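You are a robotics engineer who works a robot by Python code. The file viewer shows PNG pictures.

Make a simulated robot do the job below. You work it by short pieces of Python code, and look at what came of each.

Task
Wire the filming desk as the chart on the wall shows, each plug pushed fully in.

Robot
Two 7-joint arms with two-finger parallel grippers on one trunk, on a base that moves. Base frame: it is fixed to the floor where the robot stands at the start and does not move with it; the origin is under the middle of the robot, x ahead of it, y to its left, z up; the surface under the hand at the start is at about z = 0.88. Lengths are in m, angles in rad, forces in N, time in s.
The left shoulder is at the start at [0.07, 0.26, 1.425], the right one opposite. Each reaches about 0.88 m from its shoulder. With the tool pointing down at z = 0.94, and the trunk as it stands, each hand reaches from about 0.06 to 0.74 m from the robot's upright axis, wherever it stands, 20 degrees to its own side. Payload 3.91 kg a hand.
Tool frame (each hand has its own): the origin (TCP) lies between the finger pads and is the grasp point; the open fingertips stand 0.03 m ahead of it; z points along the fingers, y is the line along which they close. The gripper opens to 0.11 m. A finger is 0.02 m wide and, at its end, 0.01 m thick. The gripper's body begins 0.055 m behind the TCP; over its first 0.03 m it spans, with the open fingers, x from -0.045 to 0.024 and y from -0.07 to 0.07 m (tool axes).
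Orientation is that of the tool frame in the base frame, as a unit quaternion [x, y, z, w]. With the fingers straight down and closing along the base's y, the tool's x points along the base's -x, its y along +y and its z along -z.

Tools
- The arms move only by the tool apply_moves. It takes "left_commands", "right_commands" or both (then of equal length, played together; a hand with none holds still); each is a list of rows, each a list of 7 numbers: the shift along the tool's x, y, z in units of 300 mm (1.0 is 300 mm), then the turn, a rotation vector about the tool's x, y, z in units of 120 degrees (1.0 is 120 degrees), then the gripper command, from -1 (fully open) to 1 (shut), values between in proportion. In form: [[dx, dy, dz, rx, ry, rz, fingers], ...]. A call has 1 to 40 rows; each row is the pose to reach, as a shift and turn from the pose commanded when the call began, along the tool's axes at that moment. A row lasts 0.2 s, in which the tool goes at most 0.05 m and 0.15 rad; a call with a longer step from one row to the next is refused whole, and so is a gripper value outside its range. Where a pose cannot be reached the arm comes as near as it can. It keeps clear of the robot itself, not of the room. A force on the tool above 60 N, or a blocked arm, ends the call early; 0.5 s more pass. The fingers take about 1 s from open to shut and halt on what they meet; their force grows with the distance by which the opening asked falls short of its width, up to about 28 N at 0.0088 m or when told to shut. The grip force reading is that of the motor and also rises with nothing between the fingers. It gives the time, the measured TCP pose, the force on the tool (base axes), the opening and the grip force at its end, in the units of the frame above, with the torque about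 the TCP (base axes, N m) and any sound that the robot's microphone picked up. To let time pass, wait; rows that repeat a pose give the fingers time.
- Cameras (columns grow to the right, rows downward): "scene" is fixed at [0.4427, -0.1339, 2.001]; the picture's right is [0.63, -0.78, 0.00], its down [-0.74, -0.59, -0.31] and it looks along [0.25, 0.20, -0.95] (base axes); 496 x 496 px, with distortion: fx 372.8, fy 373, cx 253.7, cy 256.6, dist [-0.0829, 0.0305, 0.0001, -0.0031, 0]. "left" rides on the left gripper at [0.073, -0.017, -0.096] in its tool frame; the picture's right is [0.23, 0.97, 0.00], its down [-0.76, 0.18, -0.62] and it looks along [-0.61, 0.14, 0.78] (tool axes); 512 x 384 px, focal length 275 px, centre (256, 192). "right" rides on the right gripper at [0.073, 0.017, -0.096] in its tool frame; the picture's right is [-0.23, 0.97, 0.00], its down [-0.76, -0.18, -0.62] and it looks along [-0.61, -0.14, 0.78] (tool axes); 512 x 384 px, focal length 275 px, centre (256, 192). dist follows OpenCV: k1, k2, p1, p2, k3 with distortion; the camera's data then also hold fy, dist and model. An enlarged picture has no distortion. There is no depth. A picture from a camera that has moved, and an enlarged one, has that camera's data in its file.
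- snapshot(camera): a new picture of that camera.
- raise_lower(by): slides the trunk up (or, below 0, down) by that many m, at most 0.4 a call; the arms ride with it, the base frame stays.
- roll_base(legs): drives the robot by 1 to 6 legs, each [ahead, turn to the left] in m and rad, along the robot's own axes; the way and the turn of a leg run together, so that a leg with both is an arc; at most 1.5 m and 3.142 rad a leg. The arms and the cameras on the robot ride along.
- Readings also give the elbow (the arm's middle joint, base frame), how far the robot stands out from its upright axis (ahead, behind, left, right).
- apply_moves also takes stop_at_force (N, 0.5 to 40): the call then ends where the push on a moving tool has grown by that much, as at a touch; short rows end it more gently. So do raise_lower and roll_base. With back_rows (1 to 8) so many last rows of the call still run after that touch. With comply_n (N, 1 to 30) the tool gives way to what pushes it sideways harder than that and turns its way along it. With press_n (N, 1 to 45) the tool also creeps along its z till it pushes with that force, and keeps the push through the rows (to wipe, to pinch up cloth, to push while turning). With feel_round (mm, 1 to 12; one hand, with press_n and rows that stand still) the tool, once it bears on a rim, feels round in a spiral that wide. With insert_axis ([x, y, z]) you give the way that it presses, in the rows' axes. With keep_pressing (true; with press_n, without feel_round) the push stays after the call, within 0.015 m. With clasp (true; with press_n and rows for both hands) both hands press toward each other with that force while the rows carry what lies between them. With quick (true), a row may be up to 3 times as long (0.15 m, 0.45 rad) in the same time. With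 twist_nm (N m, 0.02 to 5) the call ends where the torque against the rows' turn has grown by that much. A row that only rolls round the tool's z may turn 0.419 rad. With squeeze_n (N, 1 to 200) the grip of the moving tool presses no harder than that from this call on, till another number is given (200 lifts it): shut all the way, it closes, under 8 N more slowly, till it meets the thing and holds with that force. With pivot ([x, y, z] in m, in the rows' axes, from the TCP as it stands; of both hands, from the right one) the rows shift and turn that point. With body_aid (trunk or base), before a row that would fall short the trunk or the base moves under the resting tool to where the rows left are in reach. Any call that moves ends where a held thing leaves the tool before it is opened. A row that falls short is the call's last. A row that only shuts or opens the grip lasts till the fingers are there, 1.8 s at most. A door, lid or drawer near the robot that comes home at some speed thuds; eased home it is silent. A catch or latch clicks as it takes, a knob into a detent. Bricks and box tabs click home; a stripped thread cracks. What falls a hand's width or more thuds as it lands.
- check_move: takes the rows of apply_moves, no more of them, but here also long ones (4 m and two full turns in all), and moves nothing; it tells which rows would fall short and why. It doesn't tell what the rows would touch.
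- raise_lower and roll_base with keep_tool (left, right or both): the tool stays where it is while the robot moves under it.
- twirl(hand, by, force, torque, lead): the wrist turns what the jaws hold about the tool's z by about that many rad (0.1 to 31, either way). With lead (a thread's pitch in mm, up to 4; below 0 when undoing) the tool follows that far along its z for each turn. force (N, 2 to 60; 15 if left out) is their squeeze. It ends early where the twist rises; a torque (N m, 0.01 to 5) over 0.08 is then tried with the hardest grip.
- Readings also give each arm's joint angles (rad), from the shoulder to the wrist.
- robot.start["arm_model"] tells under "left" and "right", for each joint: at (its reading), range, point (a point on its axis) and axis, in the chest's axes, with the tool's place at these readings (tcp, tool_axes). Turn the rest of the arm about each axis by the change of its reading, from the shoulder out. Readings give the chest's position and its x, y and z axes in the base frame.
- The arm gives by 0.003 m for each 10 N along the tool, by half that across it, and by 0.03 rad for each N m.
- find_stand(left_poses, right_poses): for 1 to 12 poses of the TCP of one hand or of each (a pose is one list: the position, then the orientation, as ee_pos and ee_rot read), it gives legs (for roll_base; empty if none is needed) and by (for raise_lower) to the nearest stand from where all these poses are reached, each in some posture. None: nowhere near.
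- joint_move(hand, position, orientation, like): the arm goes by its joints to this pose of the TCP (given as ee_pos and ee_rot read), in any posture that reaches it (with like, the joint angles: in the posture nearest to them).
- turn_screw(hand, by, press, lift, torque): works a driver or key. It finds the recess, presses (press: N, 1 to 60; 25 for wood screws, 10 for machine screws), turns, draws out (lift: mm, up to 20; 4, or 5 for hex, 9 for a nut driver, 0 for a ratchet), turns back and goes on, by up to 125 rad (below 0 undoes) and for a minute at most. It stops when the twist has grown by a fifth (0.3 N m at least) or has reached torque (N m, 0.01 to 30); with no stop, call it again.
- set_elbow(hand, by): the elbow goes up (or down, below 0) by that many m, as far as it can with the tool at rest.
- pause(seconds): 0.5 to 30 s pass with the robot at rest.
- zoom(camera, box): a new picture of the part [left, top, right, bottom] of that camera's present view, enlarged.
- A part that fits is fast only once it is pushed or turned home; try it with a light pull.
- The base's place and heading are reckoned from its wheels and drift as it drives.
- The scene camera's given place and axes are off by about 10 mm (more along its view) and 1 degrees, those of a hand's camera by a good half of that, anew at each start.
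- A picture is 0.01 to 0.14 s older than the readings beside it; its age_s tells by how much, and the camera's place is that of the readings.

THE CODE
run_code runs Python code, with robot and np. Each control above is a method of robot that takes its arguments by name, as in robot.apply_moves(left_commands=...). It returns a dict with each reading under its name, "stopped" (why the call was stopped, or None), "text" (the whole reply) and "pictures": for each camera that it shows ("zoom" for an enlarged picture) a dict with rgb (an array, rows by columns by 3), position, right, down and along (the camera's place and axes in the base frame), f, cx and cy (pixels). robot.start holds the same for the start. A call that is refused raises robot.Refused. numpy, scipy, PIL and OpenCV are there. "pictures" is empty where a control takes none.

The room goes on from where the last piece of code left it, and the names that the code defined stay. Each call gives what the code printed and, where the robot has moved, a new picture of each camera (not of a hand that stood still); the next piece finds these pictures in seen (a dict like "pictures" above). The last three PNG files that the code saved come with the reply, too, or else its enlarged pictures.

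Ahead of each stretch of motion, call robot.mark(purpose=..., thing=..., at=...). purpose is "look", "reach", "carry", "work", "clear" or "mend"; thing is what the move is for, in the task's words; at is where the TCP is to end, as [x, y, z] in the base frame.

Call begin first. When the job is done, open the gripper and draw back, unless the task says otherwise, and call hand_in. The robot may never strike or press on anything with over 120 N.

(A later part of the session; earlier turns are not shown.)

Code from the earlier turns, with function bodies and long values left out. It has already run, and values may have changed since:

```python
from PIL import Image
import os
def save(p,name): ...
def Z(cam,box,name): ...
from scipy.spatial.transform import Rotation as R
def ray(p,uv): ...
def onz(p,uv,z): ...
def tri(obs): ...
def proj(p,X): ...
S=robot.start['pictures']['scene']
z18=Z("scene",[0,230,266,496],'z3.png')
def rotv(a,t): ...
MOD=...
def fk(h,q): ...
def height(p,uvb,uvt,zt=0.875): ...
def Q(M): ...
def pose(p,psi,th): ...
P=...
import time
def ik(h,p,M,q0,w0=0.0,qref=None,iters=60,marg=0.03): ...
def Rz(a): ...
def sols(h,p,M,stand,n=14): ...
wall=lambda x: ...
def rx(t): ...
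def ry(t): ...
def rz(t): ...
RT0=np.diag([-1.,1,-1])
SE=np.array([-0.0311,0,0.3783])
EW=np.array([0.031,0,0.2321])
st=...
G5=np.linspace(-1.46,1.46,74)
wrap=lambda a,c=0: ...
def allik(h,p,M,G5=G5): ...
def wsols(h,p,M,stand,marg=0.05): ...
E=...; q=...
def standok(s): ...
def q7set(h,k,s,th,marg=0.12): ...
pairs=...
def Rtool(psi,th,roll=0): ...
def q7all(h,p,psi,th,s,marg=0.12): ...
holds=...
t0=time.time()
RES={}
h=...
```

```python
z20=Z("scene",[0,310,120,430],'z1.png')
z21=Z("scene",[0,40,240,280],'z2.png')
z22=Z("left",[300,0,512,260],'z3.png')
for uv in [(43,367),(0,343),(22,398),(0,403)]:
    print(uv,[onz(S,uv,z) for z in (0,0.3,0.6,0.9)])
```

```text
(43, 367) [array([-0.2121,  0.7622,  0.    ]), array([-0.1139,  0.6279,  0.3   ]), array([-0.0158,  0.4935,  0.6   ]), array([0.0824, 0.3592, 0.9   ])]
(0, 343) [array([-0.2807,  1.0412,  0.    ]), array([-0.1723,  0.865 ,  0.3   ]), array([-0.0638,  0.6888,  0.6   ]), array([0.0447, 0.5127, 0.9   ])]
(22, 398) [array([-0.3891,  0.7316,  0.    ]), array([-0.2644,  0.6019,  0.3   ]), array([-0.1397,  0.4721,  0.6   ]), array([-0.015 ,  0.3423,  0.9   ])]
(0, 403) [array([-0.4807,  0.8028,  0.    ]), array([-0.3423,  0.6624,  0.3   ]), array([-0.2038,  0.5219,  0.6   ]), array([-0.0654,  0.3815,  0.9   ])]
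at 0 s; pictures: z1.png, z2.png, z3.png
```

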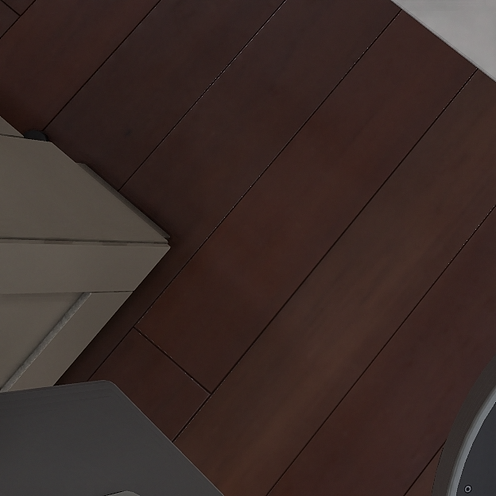

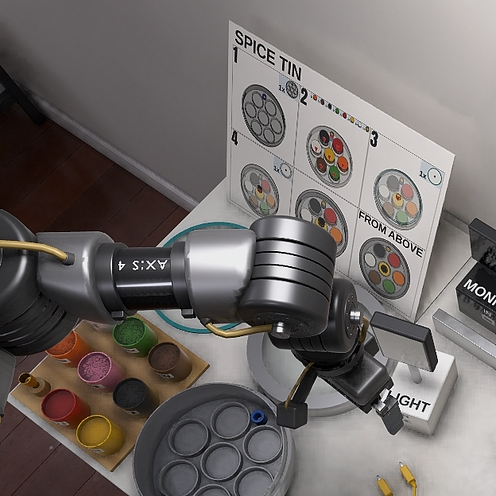

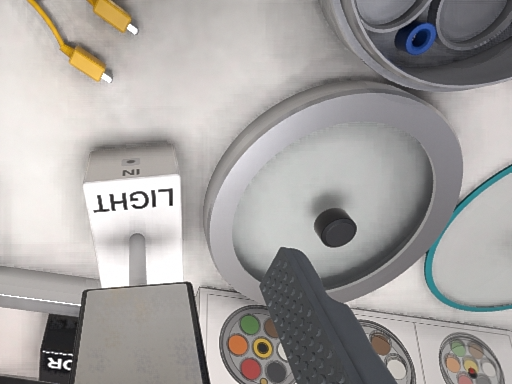

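```python
def tcp_for(center,psi,th,roll=180):
    return np.array(center)-0.028*Rtool(psi,th,roll)[:,2]
PP={'y1':((0.583,0.21,0.88),70,18),'y2':((0.544,0.222,0.88),71,18),'b1':((0.442,0.264,0.88),108,20),'b2':((0.403,0.25,0.88),108,20),
'r1':((0.556,-0.148,0.88),-125,5),'r2':((0.522,-0.127,0.88),-123,22),'g1':((0.494,-0.226,0.88),-83,18),'g2':((0.453,-0.23,0.88),-83,22),
'POWER':((0.684,0.09,0.925),4,18),'SCREEN':((0.688,0.008,0.925),4,20),'MIC':((0.69,-0.033,0.925),4,18),'12V':((0.885,0.06,0.925),4,5),'5V':((0.89,-0.01,0.925),4,18),'MON':((0.847,0.274,0.925),3,20),'LIGHT':((0.631,0.254,0.925),18,22),'OUT':((0.593,-0.186,0.925),14,22)}
def evalstand(s,keys,h='right',up=0,verbose=False):
    out=[]
    for k in keys:
        c,psi,th=PP[k];p=tcp_for(c,psi,th)+[0,0,up]
        q,E,mg=wsols(h,p,Rtool(psi,th,180),s,0.0)
        ok=(q[:,5]>-1.3) if len(q) else []
        if len(q) and ok.any():
            i=np.argmax(np.where(ok,mg,-1));out.append('%s %.2f'%(k,mg[i]))
            if verbose:print(k,q[i].round(2),E[i].round(2),'Ey range',E[ok][:,1].min().round(2),E[ok][:,1].max().round(2))
        else:out.append(k+' ----')
    return ' '.join(out)
for s in [(0.19,0.32,0),(0.19,0.32,-8),(0.19,0.32,6),(0.21,0.33,0),(0.19,0.35,-3)]:
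    for dz in (0,-0.07,-0.14):
        print(s,dz,evalstand((s[0],s[1],np.radians(s[2]),dz),PP))
evalstand((0.19,0.33,0,-0.08),PP,verbose=True)
```

```text
(0.19, 0.32, 0) 0 y1 0.67 y2 0.58 b1 0.51 b2 0.42 r1 0.34 r2 0.33 g1 0.35 g2 0.33 POWER 0.57 SCREEN 0.69 MIC 0.69 12V 0.44 5V 0.68 MON 0.42 LIGHT 0.49 OUT 0.37
(0.19, 0.32, 0) -0.07 y1 0.48 y2 0.39 b1 0.30 b2 0.20 r1 0.34 r2 0.25 g1 0.39 g2 0.39 POWER 0.48 SCREEN 0.53 MIC 0.57 12V 0.41 5V 0.61 MON 0.42 LIGHT 0.41 OUT 0.29
(0.19, 0.32, 0) -0.14 y1 0.32 y2 0.21 b1 0.12 b2 0.02 r1 0.36 r2 0.17 g1 0.33 g2 0.22 POWER 0.39 SCREEN 0.40 MIC 0.46 12V 0.38 5V 0.53 MON 0.42 LIGHT 0.33 OUT 0.34
(0.19, 0.32, -8) 0 y1 0.66 y2 0.65 b1 0.59 b2 0.50 r1 0.37 r2 0.30 g1 0.26 g2 0.23 POWER 0.57 SCREEN 0.65 MIC 0.65 12V ---- 5V 0.40 MON 0.19 LIGHT 0.49 OUT 0.33
(0.19, 0.32, -8) -0.07 y1 0.59 y2 0.49 b1 0.39 b2 0.28 r1 0.23 r2 0.25 g1 0.27 g2 0.26 POWER 0.49 SCREEN 0.57 MIC 0.57 12V 0.21 5V 0.57 MON 0.23 LIGHT 0.42 OUT 0.29
(0.19, 0.32, -8) -0.14 y1 0.44 y2 0.33 b1 0.22 b2 0.11 r1 0.23 r2 0.21 g1 0.29 g2 0.28 POWER 0.45 SCREEN 0.49 MIC 0.49 12V 0.04 5V 0.53 MON 0.24 LIGHT 0.40 OUT 0.33
(0.19, 0.32, 6) 0 y1 0.60 y2 0.52 b1 0.45 b2 0.37 r1 0.41 r2 0.33 g1 0.44 g2 0.40 POWER 0.57 SCREEN 0.61 MIC 0.66 12V 0.49 5V 0.69 MON 0.53 LIGHT 0.45 OUT 0.41
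(0.19, 0.32, 6) -0.07 y1 0.40 y2 0.31 b1 0.23 b2 0.14 r1 0.44 r2 0.25 g1 0.45 g2 0.37 POWER 0.43 SCREEN 0.45 MIC 0.50 12V 0.45 5V 0.61 MON 0.49 LIGHT 0.37 OUT 0.27
(0.19, 0.32, 6) -0.14 y1 0.23 y2 0.13 b1 0.05 b2 ---- r1 0.41 r2 0.26 g1 0.29 g2 0.19 POWER 0.30 SCREEN 0.31 MIC 0.37 12V 0.41 5V 0.53 MON 0.45 LIGHT 0.24 OUT 0.38
(0.21, 0.33, 0) 0 y1 0.61 y2 0.53 b1 0.46 b2 0.38 r1 0.36 r2 0.33 g1 0.39 g2 0.36 POWER 0.57 SCREEN 0.63 MIC 0.68 12V 0.56 5V 0.69 MON 0.46 LIGHT 0.45 OUT 0.41
(0.21, 0.33, 0) -0.07 y1 0.42 y2 0.33 b1 0.24 b2 0.15 r1 0.37 r2 0.24 g1 0.43 g2 0.38 POWER 0.45 SCREEN 0.47 MIC 0.52 12V 0.45 5V 0.61 MON 0.45 LIGHT 0.37 OUT 0.27
(0.21, 0.33, 0) -0.14 y1 0.25 y2 0.15 b1 0.06 b2 ---- r1 0.39 r2 0.18 g1 0.31 g2 0.20 POWER 0.32 SCREEN 0.34 MIC 0.40 12V 0.41 5V 0.53 MON 0.45 LIGHT 0.26 OUT 0.35
(0.19, 0.35, -3) 0 y1 0.69 y2 0.60 b1 0.51 b2 0.42 r1 0.54 r2 0.33 g1 0.38 g2 0.35 POWER 0.60 SCREEN 0.69 MIC 0.69 12V 0.33 5V 0.60 MON 0.41 LIGHT 0.51 OUT 0.53
(0.19, 0.35, -3) -0.07 y1 0.50 y2 0.40 b1 0.30 b2 0.19 r1 0.35 r2 0.25 g1 0.41 g2 0.40 POWER 0.49 SCREEN 0.57 MIC 0.58 12V 0.37 5V 0.61 MON 0.42 LIGHT 0.44 OUT 0.29
(0.19, 0.35, -3) -0.14 y1 0.34 y2 0.23 b1 0.12 b2 0.01 r1 0.37 r2 0.18 g1 0.42 g2 0.31 POWER 0.44 SCREEN 0.47 MIC 0.49 12V 0.37 5V 0.53 MON 0.42 LIGHT 0.33 OUT 0.39
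y1 [ 1.19  0.57 -1.8   2.07 -0.98 -0.54 -1.49] [ 0.57 -0.11  1.21] Ey range -0.11 -0.02
y2 [ 1.1   0.54 -1.72  2.16 -1.1  -0.65 -1.4 ] [ 0.56 -0.1   1.19] Ey range -0.1 0.0
b1 [ 1.02  0.41 -1.75  2.26 -1.18 -0.6  -1.8 ] [ 0.56 -0.05  1.15] Ey range -0.06 0.06
b2 [ 1.37  0.19 -2.41  2.36 -0.54 -0.73 -1.74] [0.62 0.02 1.25] Ey range -0.06 0.05
r1 [ 1.51 -0.03  2.2   1.91  0.9  -0.22  1.95] [0.64 0.06 1.3 ] Ey range -0.01 0.1
r2 [ 1.52  0.84 -2.33  1.96 -1.22 -0.28  1.7 ] [ 0.53 -0.2   1.31] Ey range -0.22 0.19
g1 [ 1.38  0.03  2.15  2.04  0.82 -0.57  1.14] [0.63 0.03 1.26] Ey range -0.06 0.08
g2 [ 1.25 -0.    2.08  2.13  0.9  -0.75  1.13] [0.61 0.04 1.21] Ey range -0.07 0.08
POWER [ 1.54  0.61 -2.09  2.01 -0.98 -0.54 -0.34] [ 0.58 -0.13  1.32] Ey range -0.15 -0.07
SCREEN [ 1.44  0.89 -1.95  2.   -0.94 -0.56 -0.66] [ 0.52 -0.21  1.3 ] Ey range -0.21 0.19
MIC [ 1.48  0.97 -1.99  1.94 -0.9  -0.46 -0.78] [ 0.5  -0.23  1.31] Ey range -0.23 0.19
12V [ 1.47  0.19 -2.1   0.64 -1.06  0.33 -1.06] [0.63 0.02 1.29] Ey range 0.01 0.12
5V [ 1.47  0.52 -1.97  1.05 -0.86 -0.01 -1.05] [ 0.6  -0.09  1.3 ] Ey range -0.1 0.13
MON [ 1.45  0.04 -1.92  1.12 -1.02 -0.26 -0.54] [0.63 0.08 1.29] Ey range 0.07 0.14
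LIGHT [ 1.54  0.15 -2.14  2.08 -1.06 -0.68 -0.02] [0.64 0.04 1.32] Ey range 0.0 0.13
OUT [ 1.65  0.36  2.26  1.92  1.18 -0.39 -0.96] [ 0.61 -0.08  1.35] Ey range -0.25 -0.05
at 0 s; pictures: none, as the robot has not moved
```

```python
z23=Z("scene",[80,350,246,496],'z1.png')
print(z23['rgb'].shape)
```

```text
(496, 496, 3)
at 0 s; pictures: z1.png
```

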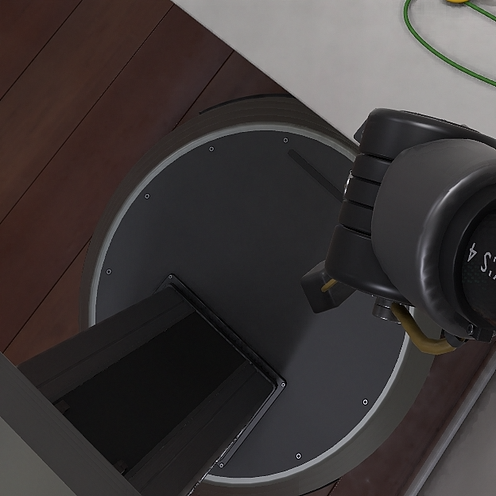

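```python
ring=[(92,310),(103,250),(140,185),(200,139),(262,126),(330,141),(408,340),(372,420),(310,465),(230,481)]
for z in (0.2,0.25,0.3,0.35):
    X=np.array([onz(z23,uv,z)[:2] for uv in ring]);A=np.c_[2*X,np.ones(len(X))];c=np.linalg.lstsq(A,(X**2).sum(1),rcond=None)[0]
    print(z,c[:2],np.sqrt(c[2]+c[:2]@c[:2]),[onz(z23,uv,z)[:2]-c[:2] for uv in [(170,284),(275,387),(85,280)]])
print([onz(z18,uv,0.875) for uv in [(200,157),(290,226),(120,95)]])
```

```text
0.2 [-0.0153  0.0105] 0.24452023147779633 [array([-0.0684,  0.1104]), array([-0.0701, -0.1083]), array([-0.1454,  0.2153])]
0.25 [-0.0026  0.0065] 0.23773177419079475 [array([-0.0665,  0.1073]), array([-0.0682, -0.1053]), array([-0.1414,  0.2094])]
0.3 [0.0101 0.0025] 0.23094331690379327 [array([-0.0646,  0.1043]), array([-0.0662, -0.1023]), array([-0.1373,  0.2034])]
0.35 [ 0.0228 -0.0015] 0.22415485961679157 [array([-0.0627,  0.1012]), array([-0.0643, -0.0993]), array([-0.1333,  0.1974])]
[array([0.2946, 0.3382, 0.875 ]), array([0.3077, 0.1408, 0.875 ]), array([0.283 , 0.5257, 0.875 ])]
at 0 s; pictures: none, as the robot has not moved
```

```python
LOG=[]
def brief(a,hs=('right',)):
    s='t=%.1f stop=%s '%(a['clock'],a['stopped'])
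    for h in hs:
        s+='\n %s p=%s F=%s T=%s w=%.4f gf=%.1f q=%s E=%s'%(h,np.array(a[h+'_ee_pos']),np.array(a[h+'_contact_force']),np.array(a[h+'_torque']),a[h+'_width'],a[h+'_finger_force'],np.round(a[h+'_joint angles'],2),np.round(a[h+'_elbow'],3))
    print(s)
robot.mark(purpose="reach",thing="yellow plug (drive to the desk)",at=[0.572,0.229,1.128])
a=robot.roll_base(legs=[[0,1.033],[0.39,0],[0,-0.98]])
print(a['text']);LOG.append(a);cur=a
```

```text
clock: 7.8
left_ee_pos: [0.7643, 0.6095, 1.1622]
left_ee_rot: [-0.03, 1.0, 0.001, 0.0]
left_contact_force: [0.0, 0.2, -0.2]
left_torque: [-0.01, -0.01, 0.0]
left_width: 0.1097
left_finger_force: 0.1
left_joint angles: [1.662, 0.475, -1.735, 1.435, -1.463, 0.098, 2.529]
left_elbow: [0.591, 0.7637, 1.4522]
right_ee_pos: [0.5679, 0.229, 1.1278]
right_ee_rot: [-0.031, 1.0, -0.001, 0.0]
right_contact_force: [-0.1, 0.1, 1.1]
right_torque: [-0.02, 0.01, 0.0]
right_width: 0.1098
right_finger_force: 0.0
right_joint angles: [2.063, 0.038, -2.431, 2.304, -0.632, -0.087, -2.719]
right_elbow: [0.626, 0.1047, 1.5831]
trunk travel left (down, up): [-0.935, 0.005]
robot x, y, heading: [0.1943, 0.3305, 0.061]
stands out: [0.639, 0.284, 0.482, 0.334]
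chest position: [0.1956, 0.3311, 1.4245]
chest axes: [[0.9981, 0.0615, -0.0001], [-0.0615, 0.9981, -0.0008], [0.0001, 0.0008, 1.0]]
at 8 s; pictures: scene, right, left
```

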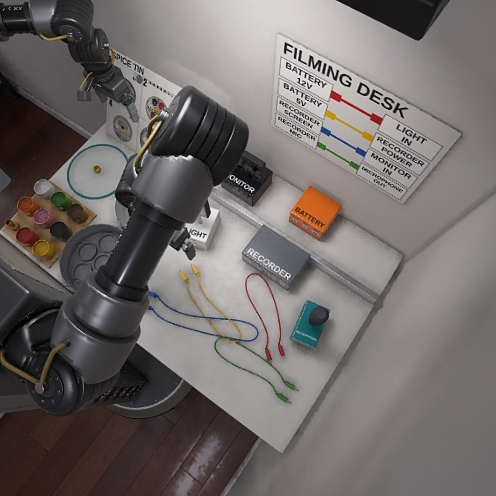

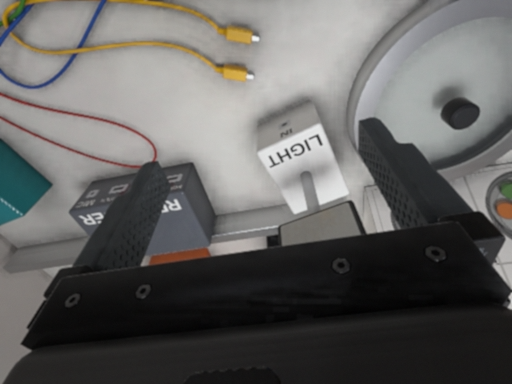

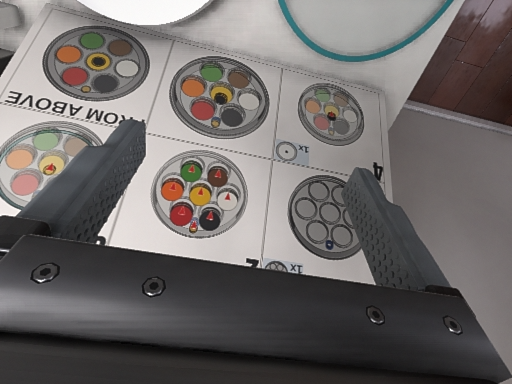

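```python
print(cur['right_ee_rot'],cur['right_ee_pos'])
PIC={}
def Z(cam,box,name,key=None,up=1):
    a=robot.zoom(camera=cam,box=box); p=a['pictures']['zoom']; p['cam']=cam; p['stand']=STAND
    im=Image.fromarray(p['rgb'])
    if up!=1: im=im.resize((im.width*up,im.height*up),Image.BICUBIC)
    im.save(name)
    if key: PIC[key]=p
    return p
STAND=1
for i in range(1,24):
    p=globals()['z%d'%i];p['stand']=0;p['cam']='scene' if abs(p['position'][2]-2.001)<1e-3 else ('left' if p['position'][1]>0 else 'right');PIC['z%d'%i]=p
Z('right',[60,150,220,270],'z1.png','a1');Z('right',[240,90,360,180],'z2.png','a2');Z('right',[195,15,280,90],'z3.png','a3')
```

```text
[-0.031, 1.0, -0.001, 0.0] [0.5679, 0.229, 1.1278]
at 8 s; pictures: z1.png, z2.png, z3.png
```

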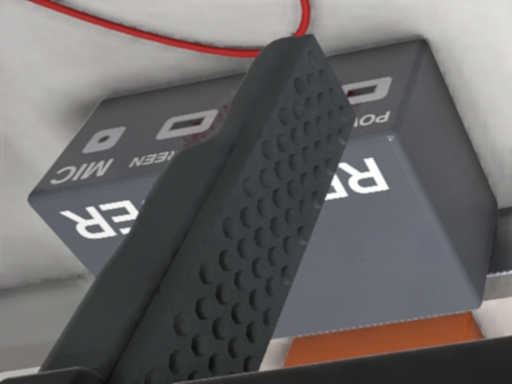

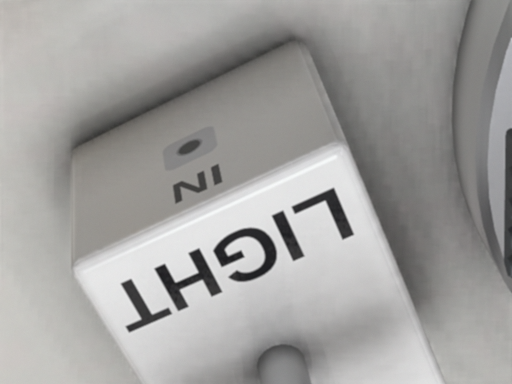

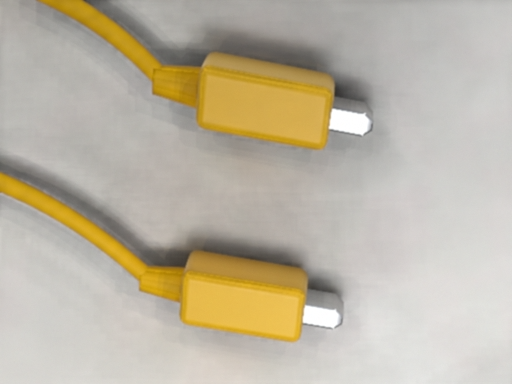

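```python
def crop(key,box,name,up=4):
    im=Image.fromarray(PIC[key]['rgb']).crop(box);im=im.resize((im.width*up,im.height*up),Image.BICUBIC);im.save(name)
crop('a3',(130,230,370,360),'z1.png',4)
crop('z7',(280,70,440,210),'z2.png',6)
crop('z7',(40,220,200,370),'z3.png',6)
```

```text
at 8 s; pictures: z1.png, z2.png, z3.png
```

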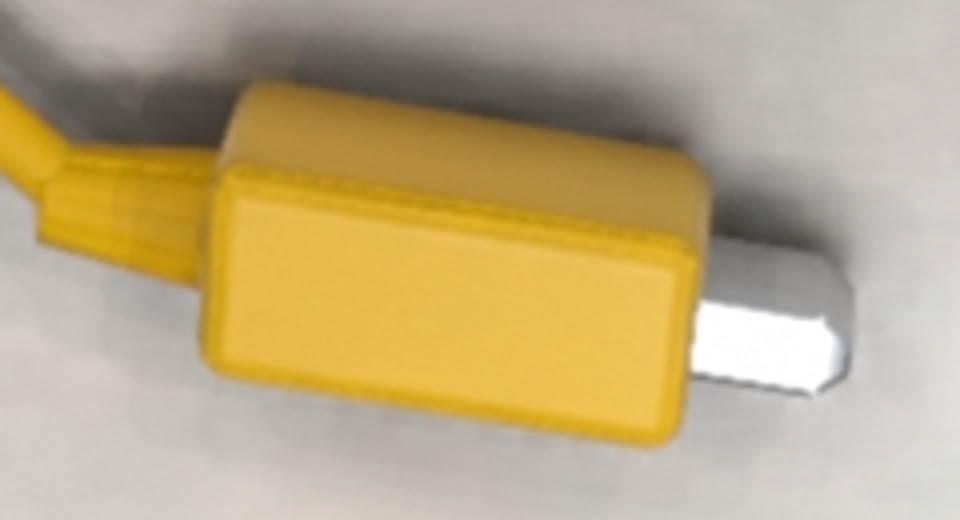

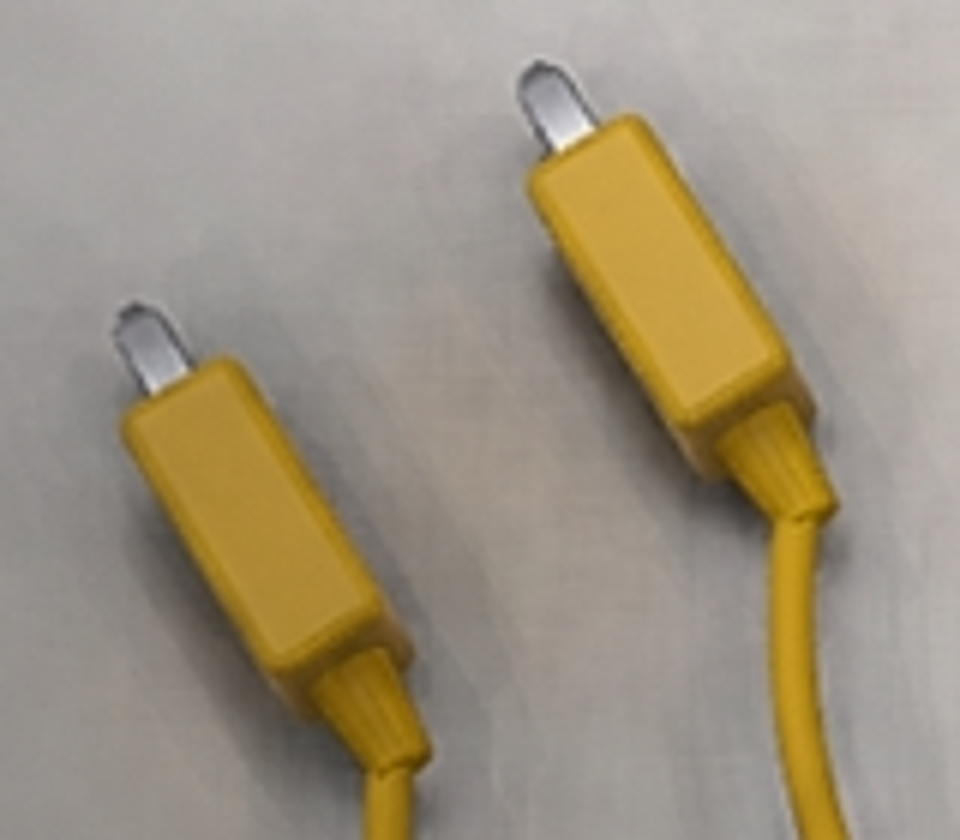

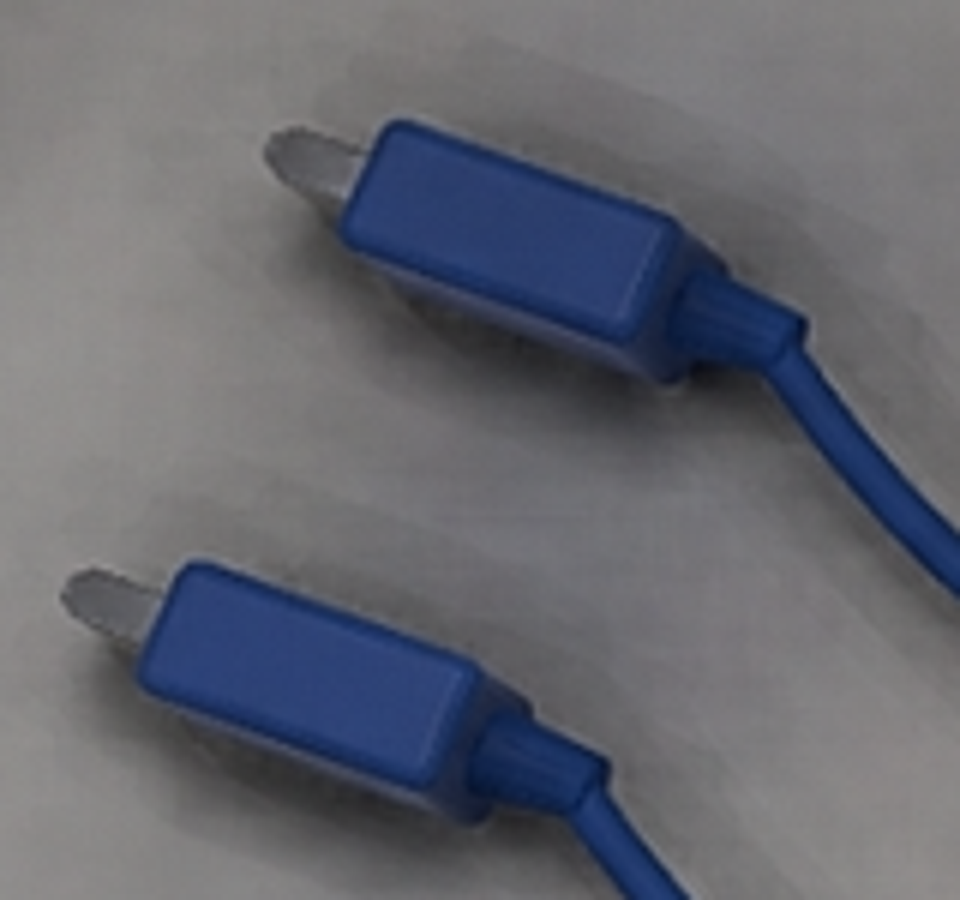

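```python
p=PIC['a3'];print(p['f'])
print('y1 body height',height(p,(191,250.5),(187,272.5)),height(p,(307,270),(304,291)))
c=[onz(p,uv,0.893) for uv in [(187,272.5),(304,291),(299,342),(181,323)]];print(c,np.linalg.norm(c[0]-c[1]),np.linalg.norm(c[1]-c[2]))
print('tip height',height(p,(307,289),(305,305),0.879),'tip width',np.linalg.norm(onz(p,(305,305),.89)-onz(p,(303,324),.89)),'len',np.linalg.norm(onz(p,(304,314),.89)-onz(p,(343,316),.89)))
p=PIC['z7'];print('blue height',height(p,(40+680/6,220+385/6),(40+632/6,220+340/6)),height(p,(40+480/6,220+825/6),(40+430/6,220+790/6)))
c=[onz(p,(40+u/6,220+v/6),0.895) for u,v in [(392,115),(683,215),(632,345),(335,240)]];print(c,np.linalg.norm(c[0]-c[1]),np.linalg.norm(c[1]-c[2]))
def onplane(p,uv,P0,n):
    o,d=ray(p,uv);return o+d*((np.array(P0)-o)@n)/(d@n)
n=np.array([np.cos(.07),np.sin(.07),0])
print('screen hole',[onplane(PIC['z4'],uv,(0.705,0.01,0.92),n) for uv in [(166,158),(201,164),(191,173),(155,166)]])
print('5V hole',[onplane(PIC['z2'],uv,(0.906,-0.01,0.92),n) for uv in [(236,400),(262,416),(258,424),(232,408)]])
crop('z4',(20,110,260,220),'z1.png',4);crop('z2',(60,260,310,470),'z2.png',4);crop('z1',(30,190,190,330),'z3.png',6)
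```

```text
1407.9
y1 body height (np.float64(0.017581123926218578), np.float64(0.0007209044706534131)) (np.float64(0.017443513201975236), np.float64(0.00024075292436239351))
[array([0.571 , 0.1893, 0.893 ]), array([0.579, 0.214, 0.893]), array([0.5896, 0.2109, 0.893 ]), array([0.5812, 0.1855, 0.893 ])] 0.02595213729860568 0.01104262726695106
tip height (np.float64(0.012860502093877457), np.float64(0.00013359236630858793)) tip width 0.004147351980538825 len 0.008820573771431094
blue height (np.float64(0.017201617615749676), np.float64(0.00032597596301973486)) (np.float64(0.016172530462538637), np.float64(0.00011244772672291316))
[array([0.4415, 0.2807, 0.895 ]), array([0.4507, 0.2552, 0.895 ]), array([0.4398, 0.2508, 0.895 ]), array([0.4305, 0.2769, 0.895 ])] 0.027119088070945634 0.011807884404296252
screen hole [array([ 0.7057, -0.0007,  0.9175]), array([0.7048, 0.013 , 0.9183]), array([0.7047, 0.0138, 0.927 ]), array([ 0.7057, -0.0004,  0.9255])]
5V hole [array([ 0.9056, -0.0047,  0.9171]), array([ 0.9066, -0.0184,  0.9172]), array([ 0.9066, -0.0181,  0.9072]), array([ 0.9056, -0.0044,  0.9071])]
at 8 s; pictures: z1.png, z2.png, z3.png
```

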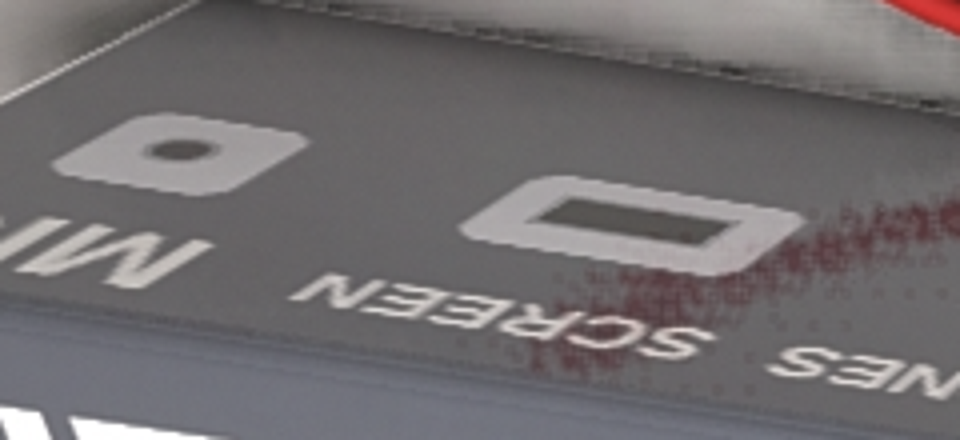

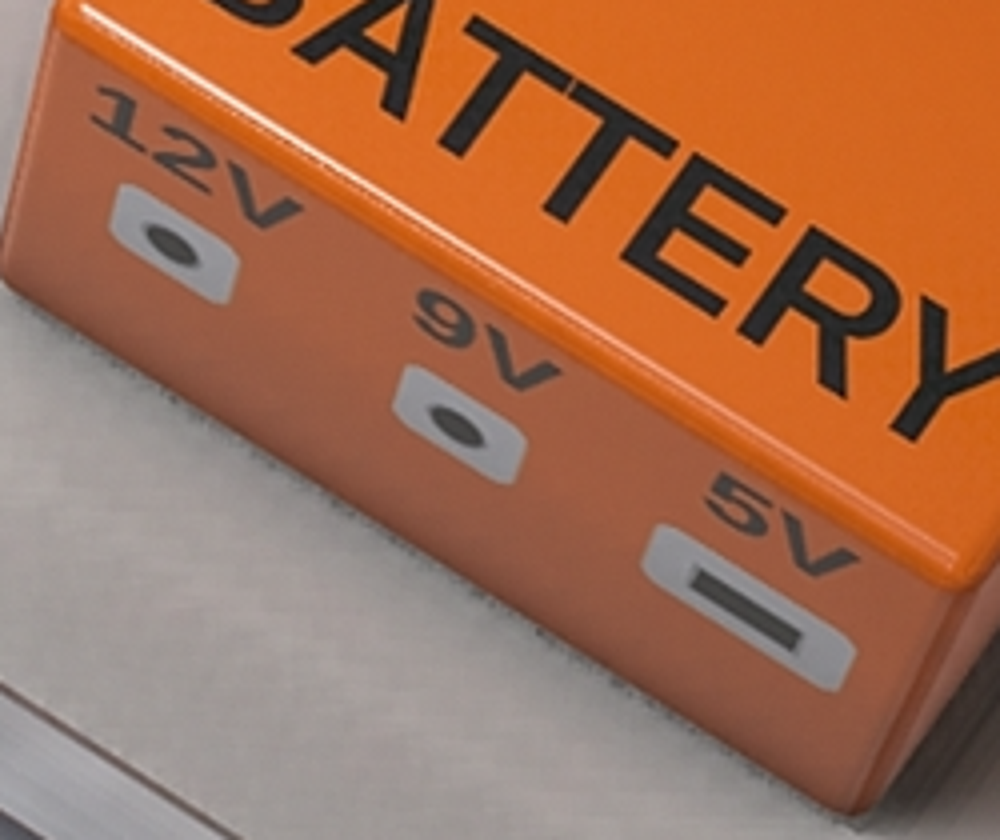

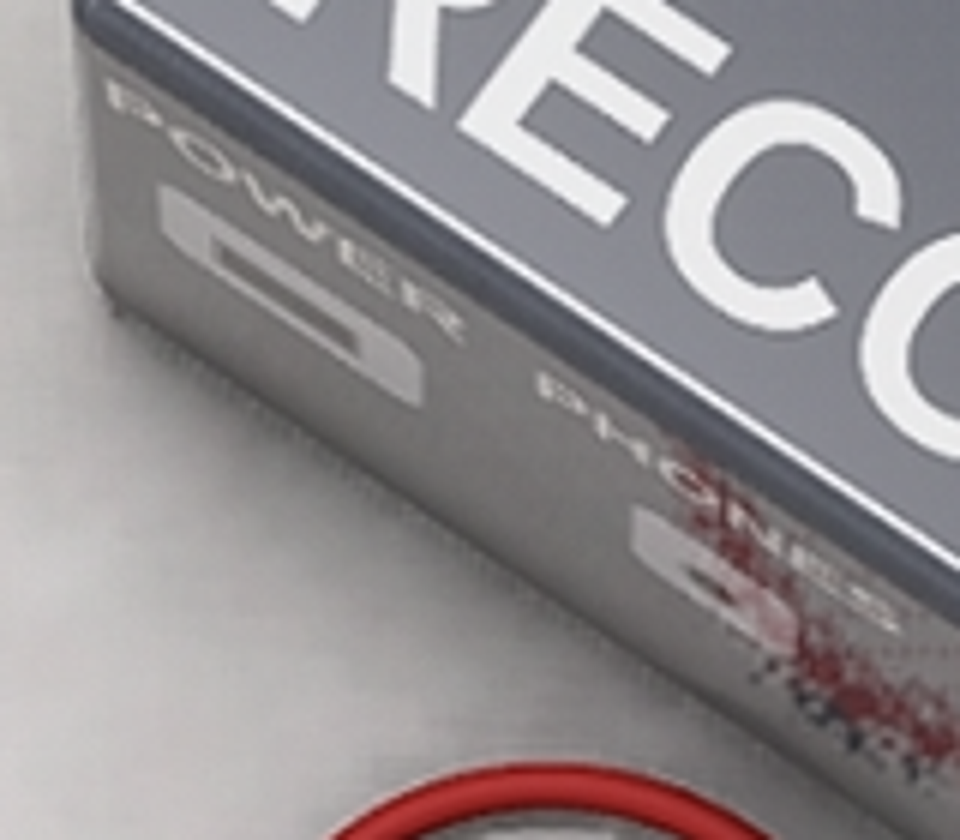

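```python
from scipy.spatial.transform import Slerp
def tp(h,a=None):
    a=a or cur
    return np.array(a[h+'_ee_pos'],float),R.from_quat(a[h+'_ee_rot']).as_matrix()
def gcmd(w): return float(np.clip(1-2*w/0.11,-1,1))
GR={'left':-1.0,'right':-1.0}
def torows(h,poses,grips,base=None):
    p0,R0=base or tp(h)
    return [list(map(float,np.r_[R0.T@(p-p0)/0.3,R.from_matrix(R0.T@M).as_rotvec()/np.radians(120),g])) for (p,M),g in zip(poses,grips)]
def lerp(A,B,t):
    return A[0]+(B[0]-A[0])*t, A[1]@R.from_rotvec(t*R.from_matrix(A[1].T@B[1]).as_rotvec()).as_matrix()
def path(keys,v=0.04,w=0.13,smooth=True,nmin=1):
    "keys: list of (p,M); returns evenly timed poses with eased ends and rounded corners"
    dense=[keys[0]]
    for A,B in zip(keys[:-1],keys[1:]):
        c=max(np.linalg.norm(B[0]-A[0])/v,np.linalg.norm(R.from_matrix(A[1].T@B[1]).as_rotvec())/w)
        n=max(2,int(np.ceil(c*8)));dense+=[lerp(A,B,(i+1)/n) for i in range(n)]
    if smooth and len(keys)>2:
        Ps=np.array([d[0] for d in dense])
        for _ in range(25): Ps[1:-1]=0.25*Ps[:-2]+0.5*Ps[1:-1]+0.25*Ps[2:]
        dense=[(p,d[1]) for p,d in zip(Ps,dense)]
    cs=np.r_[0,np.cumsum([max(np.linalg.norm(B[0]-A[0])/v,np.linalg.norm(R.from_matrix(A[1].T@B[1]).as_rotvec())/w,1e-9) for A,B in zip(dense[:-1],dense[1:])])]
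    n=max(nmin,int(np.ceil(cs[-1]+1)))
    wts=np.ones(n)
    if n>=3: wts[0]=wts[-1]=0.5
    ts=np.cumsum(wts)/wts.sum()*cs[-1];out=[]
    for t in ts:
        i=min(len(cs)-2,max(0,np.searchsorted(cs,t)-1));out.append(lerp(dense[i],dense[i+1],min(1,(t-cs[i])/(cs[i+1]-cs[i]))))
    return out
def mkrows(h,keys,width=None,v=0.04,w=0.13,smooth=True,nmin=1,gfrac=(0,1)):
    ps=path([tp(h)]+list(keys),v,w,smooth,nmin);g0=GR[h];g1=g0 if width is None else gcmd(width)
    n=len(ps);gs=[g0+(g1-g0)*np.clip(((i+1)/n-gfrac[0])/(gfrac[1]-gfrac[0]),0,1) for i in range(n)]
    return torows(h,ps,gs),ps
def run(h,rows,**kw):
    global cur
    a=robot.apply_moves(**{h+'_commands':rows},**kw);cur=a;LOG.append(a);GR[h]=rows[-1][6]
    brief(a,(h,))
    ex=[l for l in a['text'].split('\n') if not l.startswith(('left_','right_','clock','trunk','robot x','stands','chest'))]
    if ex:print(' |'.join(ex))
    return a
def go(h,keys,width=None,v=0.04,w=0.13,smooth=True,nmin=1,gfrac=(0,1),check=True,**kw):
    rows,ps=mkrows(h,keys,width,v,w,smooth,nmin,gfrac)
    if check:
        c=robot.check_move(**{h+'_commands':rows})
        if 'every row is in reach' not in c['text']:
            print('NOT MOVED:',c['text']);return None
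    a=run(h,rows,**kw);p,M=tp(h)
    print(' rows',len(rows),'err mm',1000*(p-keys[-1][0]),'rot',R.from_matrix(M@keys[-1][1].T).as_rotvec(),'chest z',a['chest position'][2])
    return a
# nominal camera mounts from the start readings
CM={}
for h in('left','right'):
    p0,R0=tp(h,robot.start);c=robot.start['pictures'][h]
    CM[h]=(R0.T@(c['position']-p0),R0.T@np.c_[c['right'],c['down'],c['along']])
print(CM)
def simcam(h,p,M):
    t,C=CM[h];C=M@C;return dict(position=p+M@t,right=C[:,0],down=C[:,1],along=C[:,2],f=275.,cx=256.,cy=192.)
LM0={'POWER':(0.70,0.09,0.92),'SCREEN':(0.705,0.008,0.92),'MIC':(0.708,-0.033,0.92),'LIGHT':(0.645,0.256,0.92),'OUT':(0.606,-0.183,0.92),'5V':(0.906,-0.012,0.92),'12V':(0.901,0.066,0.92),'MON':(0.863,0.275,0.92),'y1':(0.583,0.2,0.885)}
A=tp('right');Mg=Rtool(71,22,180);B=(np.array([0.583,0.2,0.94])-0.03*Mg[:,2],Mg)
for t in (0,0.2,0.35,0.5,0.7,1):
    p,M=lerp(A,B,t);c=simcam('right',p,M);print(t,p,{k:proj(c,X).round().tolist() for k,X in LM0.items()})
print(robot.check_move(right_commands=mkrows('right',[B])[0])['text'])
```

```text
{'left': (array([ 0.0722, -0.0169, -0.0964]), array([[ 0.2273, -0.7613, -0.6073],
       [ 0.9739,  0.1783,  0.141 ],
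       [ 0.0009, -0.6235,  0.7818]])), 'right': (array([ 0.0726,  0.0155, -0.0945]), array([[-0.2268, -0.7611, -0.6078],
       [ 0.974 , -0.1774, -0.1413],
       [-0.0003, -0.624 ,  0.7815]]))}
0 [0.5679 0.229  1.1278] {'POWER': [174.0, 184.0], 'SCREEN': [120.0, 194.0], 'MIC': [94.0, 200.0], 'LIGHT': [291.0, 129.0], 'OUT': [-58.0, 154.0], '5V': [160.0, 278.0], '12V': [199.0, 272.0], 'MON': [314.0, 246.0], 'y1': [235.0, 75.0]}
0.2 [0.5702 0.2211 1.0958] {'POWER': [219.0, 229.0], 'SCREEN': [174.0, 256.0], 'MIC': [153.0, 268.0], 'LIGHT': [314.0, 132.0], 'OUT': [23.0, 270.0], '5V': [241.0, 324.0], '12V': [277.0, 308.0], 'MON': [390.0, 245.0], 'y1': [238.0, 101.0]}
0.35 [0.5719 0.2151 1.0718] {'POWER': [261.0, 253.0], 'SCREEN': [223.0, 290.0], 'MIC': [207.0, 307.0], 'LIGHT': [333.0, 124.0], 'OUT': [88.0, 334.0], '5V': [312.0, 347.0], '12V': [347.0, 322.0], 'MON': [459.0, 225.0], 'y1': [245.0, 117.0]}
0.5 [0.5736 0.2092 1.0478] {'POWER': [309.0, 267.0], 'SCREEN': [281.0, 315.0], 'MIC': [269.0, 336.0], 'LIGHT': [349.0, 107.0], 'OUT': [159.0, 385.0], '5V': [398.0, 358.0], '12V': [431.0, 322.0], 'MON': [540.0, 180.0], 'y1': [253.0, 128.0]}
0.7 [0.5759 0.2013 1.0158] {'POWER': [385.0, 267.0], 'SCREEN': [373.0, 333.0], 'MIC': [369.0, 360.0], 'LIGHT': [357.0, 68.0], 'OUT': [269.0, 442.0], '5V': [552.0, 348.0], '12V': [582.0, 291.0], 'MON': [672.0, 51.0], 'y1': [263.0, 137.0]}
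1 [0.5793 0.1894 0.9678] {'POWER': [530.0, 210.0], 'SCREEN': [578.0, 311.0], 'MIC': [600.0, 355.0], 'LIGHT': [310.0, -11.0], 'OUT': [511.0, 517.0], '5V': [1043.0, 187.0], '12V': [1041.0, 44.0], 'MON': [914.0, -523.0], 'y1': [264.0, 142.0]}
every row is in reach
at 8 s; pictures: scene
```

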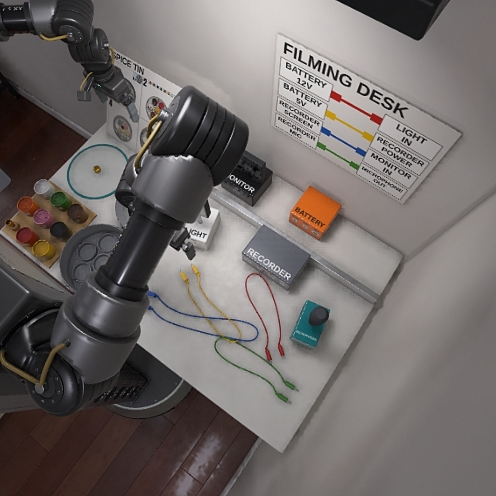

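```python
for h in('left','right'):
    p0,R0=tp(h);c=seen[h] if h in seen else None
    if c: print(h,R0.T@(c['position']-p0))
print(PIC['a3']['position'], tp('right')[1].T@(PIC['a3']['position']-tp('right')[0]))
for p,psi,th in [((0.575,0.17,1.07),-15,15),((0.575,0.18,1.06),-25,15),((0.57,0.18,1.06),-30,18),((0.575,0.19,1.02),-60,0),((0.575,0.19,1.02),-55,5)]:
    c=simcam('right',np.array(p),Rtool(psi,th));print(p,psi,th,c['position'],{k:proj(c,X).round().tolist() for k,X in LM0.items()})
Z('right',[100,130,200,205],'z1.png','f_l0');Z('right',[330,100,430,175],'z2.png','f_r0');Z('right',[0,0,512,384],'z3.png','a0',up=2)
```

```text
left [ 0.0718 -0.017  -0.0973]
right [ 0.0729  0.0142 -0.0944]
[0.4943 0.2388 1.2222] [ 0.0729  0.0142 -0.0944]
(0.575, 0.17, 1.07) -15 15 [0.4876 0.2095 1.1425] {'POWER': [239.0, 165.0], 'SCREEN': [187.0, 190.0], 'MIC': [164.0, 200.0], 'LIGHT': [376.0, 58.0], 'OUT': [18.0, 198.0], '5V': [248.0, 249.0], '12V': [285.0, 237.0], 'MON': [413.0, 186.0], 'y1': [281.0, 4.0]}
(0.575, 0.18, 1.06) -25 15 [0.4958 0.234  1.1325] {'POWER': [255.0, 174.0], 'SCREEN': [209.0, 203.0], 'MIC': [190.0, 215.0], 'LIGHT': [379.0, 48.0], 'OUT': [63.0, 225.0], '5V': [279.0, 252.0], '12V': [316.0, 238.0], 'MON': [448.0, 174.0], 'y1': [271.0, 11.0]}
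(0.57, 0.18, 1.06) -30 18 [0.4927 0.2425 1.1274] {'POWER': [267.0, 166.0], 'SCREEN': [224.0, 196.0], 'MIC': [206.0, 208.0], 'LIGHT': [387.0, 30.0], 'OUT': [89.0, 224.0], '5V': [297.0, 239.0], '12V': [332.0, 223.0], 'MON': [469.0, 153.0], 'y1': [272.0, 1.0]}
(0.575, 0.19, 1.02) -60 0 [0.5521 0.2606 1.1145] {'POWER': [346.0, 231.0], 'SCREEN': [317.0, 277.0], 'MIC': [305.0, 295.0], 'LIGHT': [396.0, 37.0], 'OUT': [206.0, 335.0], '5V': [444.0, 310.0], '12V': [486.0, 278.0], 'MON': [671.0, 107.0], 'y1': [271.0, 79.0]}
(0.575, 0.19, 1.02) -55 5 [0.5415 0.2649 1.1078] {'POWER': [330.0, 221.0], 'SCREEN': [298.0, 262.0], 'MIC': [285.0, 278.0], 'LIGHT': [400.0, 36.0], 'OUT': [186.0, 312.0], '5V': [411.0, 294.0], '12V': [451.0, 267.0], 'MON': [634.0, 125.0], 'y1': [269.0, 65.0]}
at 8 s; pictures: z1.png, z2.png, z3.png
```

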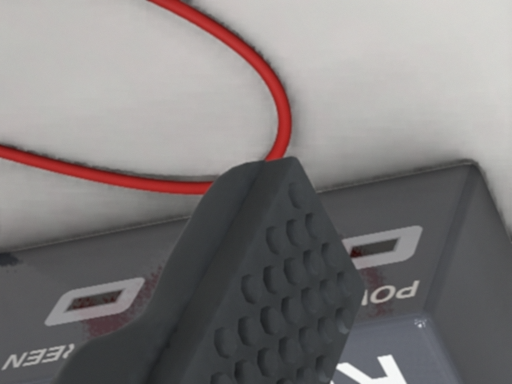

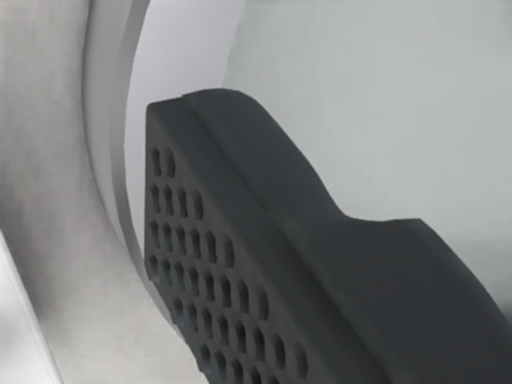

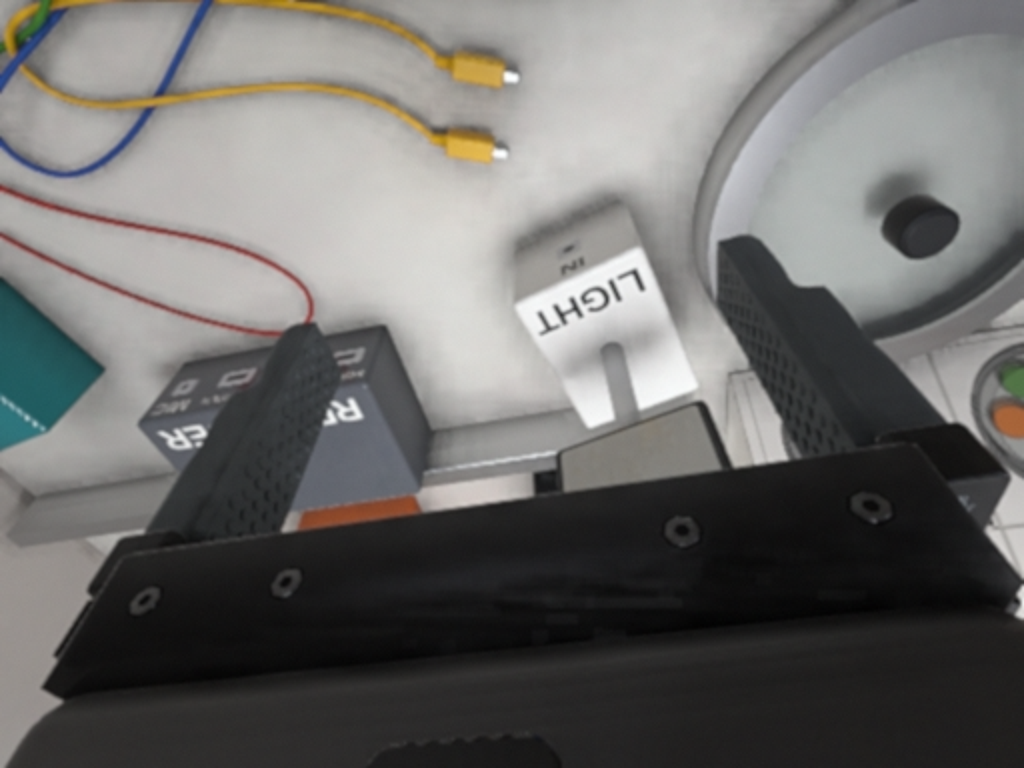

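```python
robot.mark(purpose="reach",thing="yellow plug",at=[0.579,0.189,0.968])
a=go('right',[(np.array([0.578,0.175,1.06]),Rtool(-20,21))])
```

```text
t=9.5 stop=None 
 right p=[0.5772 0.1741 1.0581] F=[ 0.1 -1.1  0.1] T=[ 0.   -0.02  0.  ] w=0.1098 gf=0.0 q=[ 1.71 -0.02 -2.42  2.37 -1.18 -0.63 -1.96] E=[0.656 0.132 1.459]
right joints allow a turn about the tool's z of: [4.887, -1.047]
 rows 6 err mm [-0.8 -0.9 -1.9] rot [ 0.0041  0.0021 -0.0021] chest z 1.4277
at 9 s; pictures: scene, right
```

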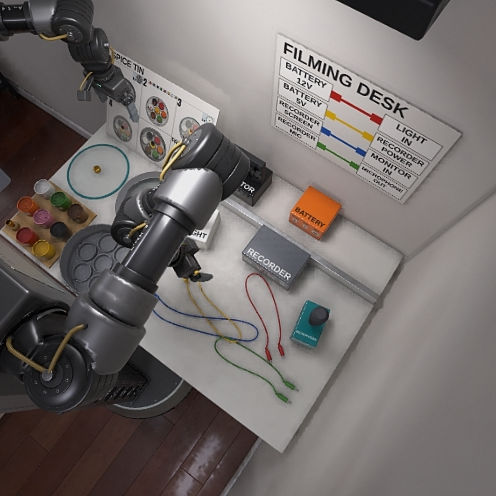

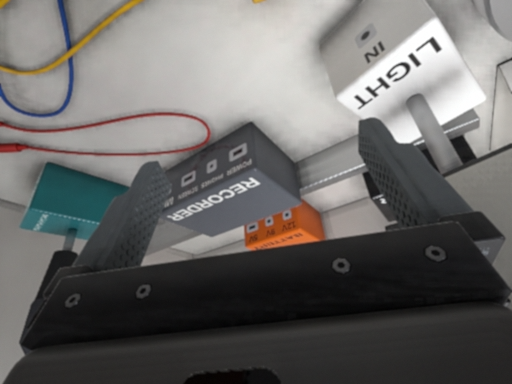

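```python
p0,R0=tp('right');print(R0.T@(seen['right']['position']-p0))
Z('right',[160,120,280,210],'z1.png','b1',up=2);Z('right',[240,185,330,253],'z2.png','b2',up=2);Z('right',[315,0,475,120],'z3.png','b3',up=2)
Z('right',[160,160,300,265],'x.png','b4');os.remove('x.png')
```

```text
[ 0.0728  0.0171 -0.0952]
at 9 s; pictures: z1.png, z2.png, z3.png
```

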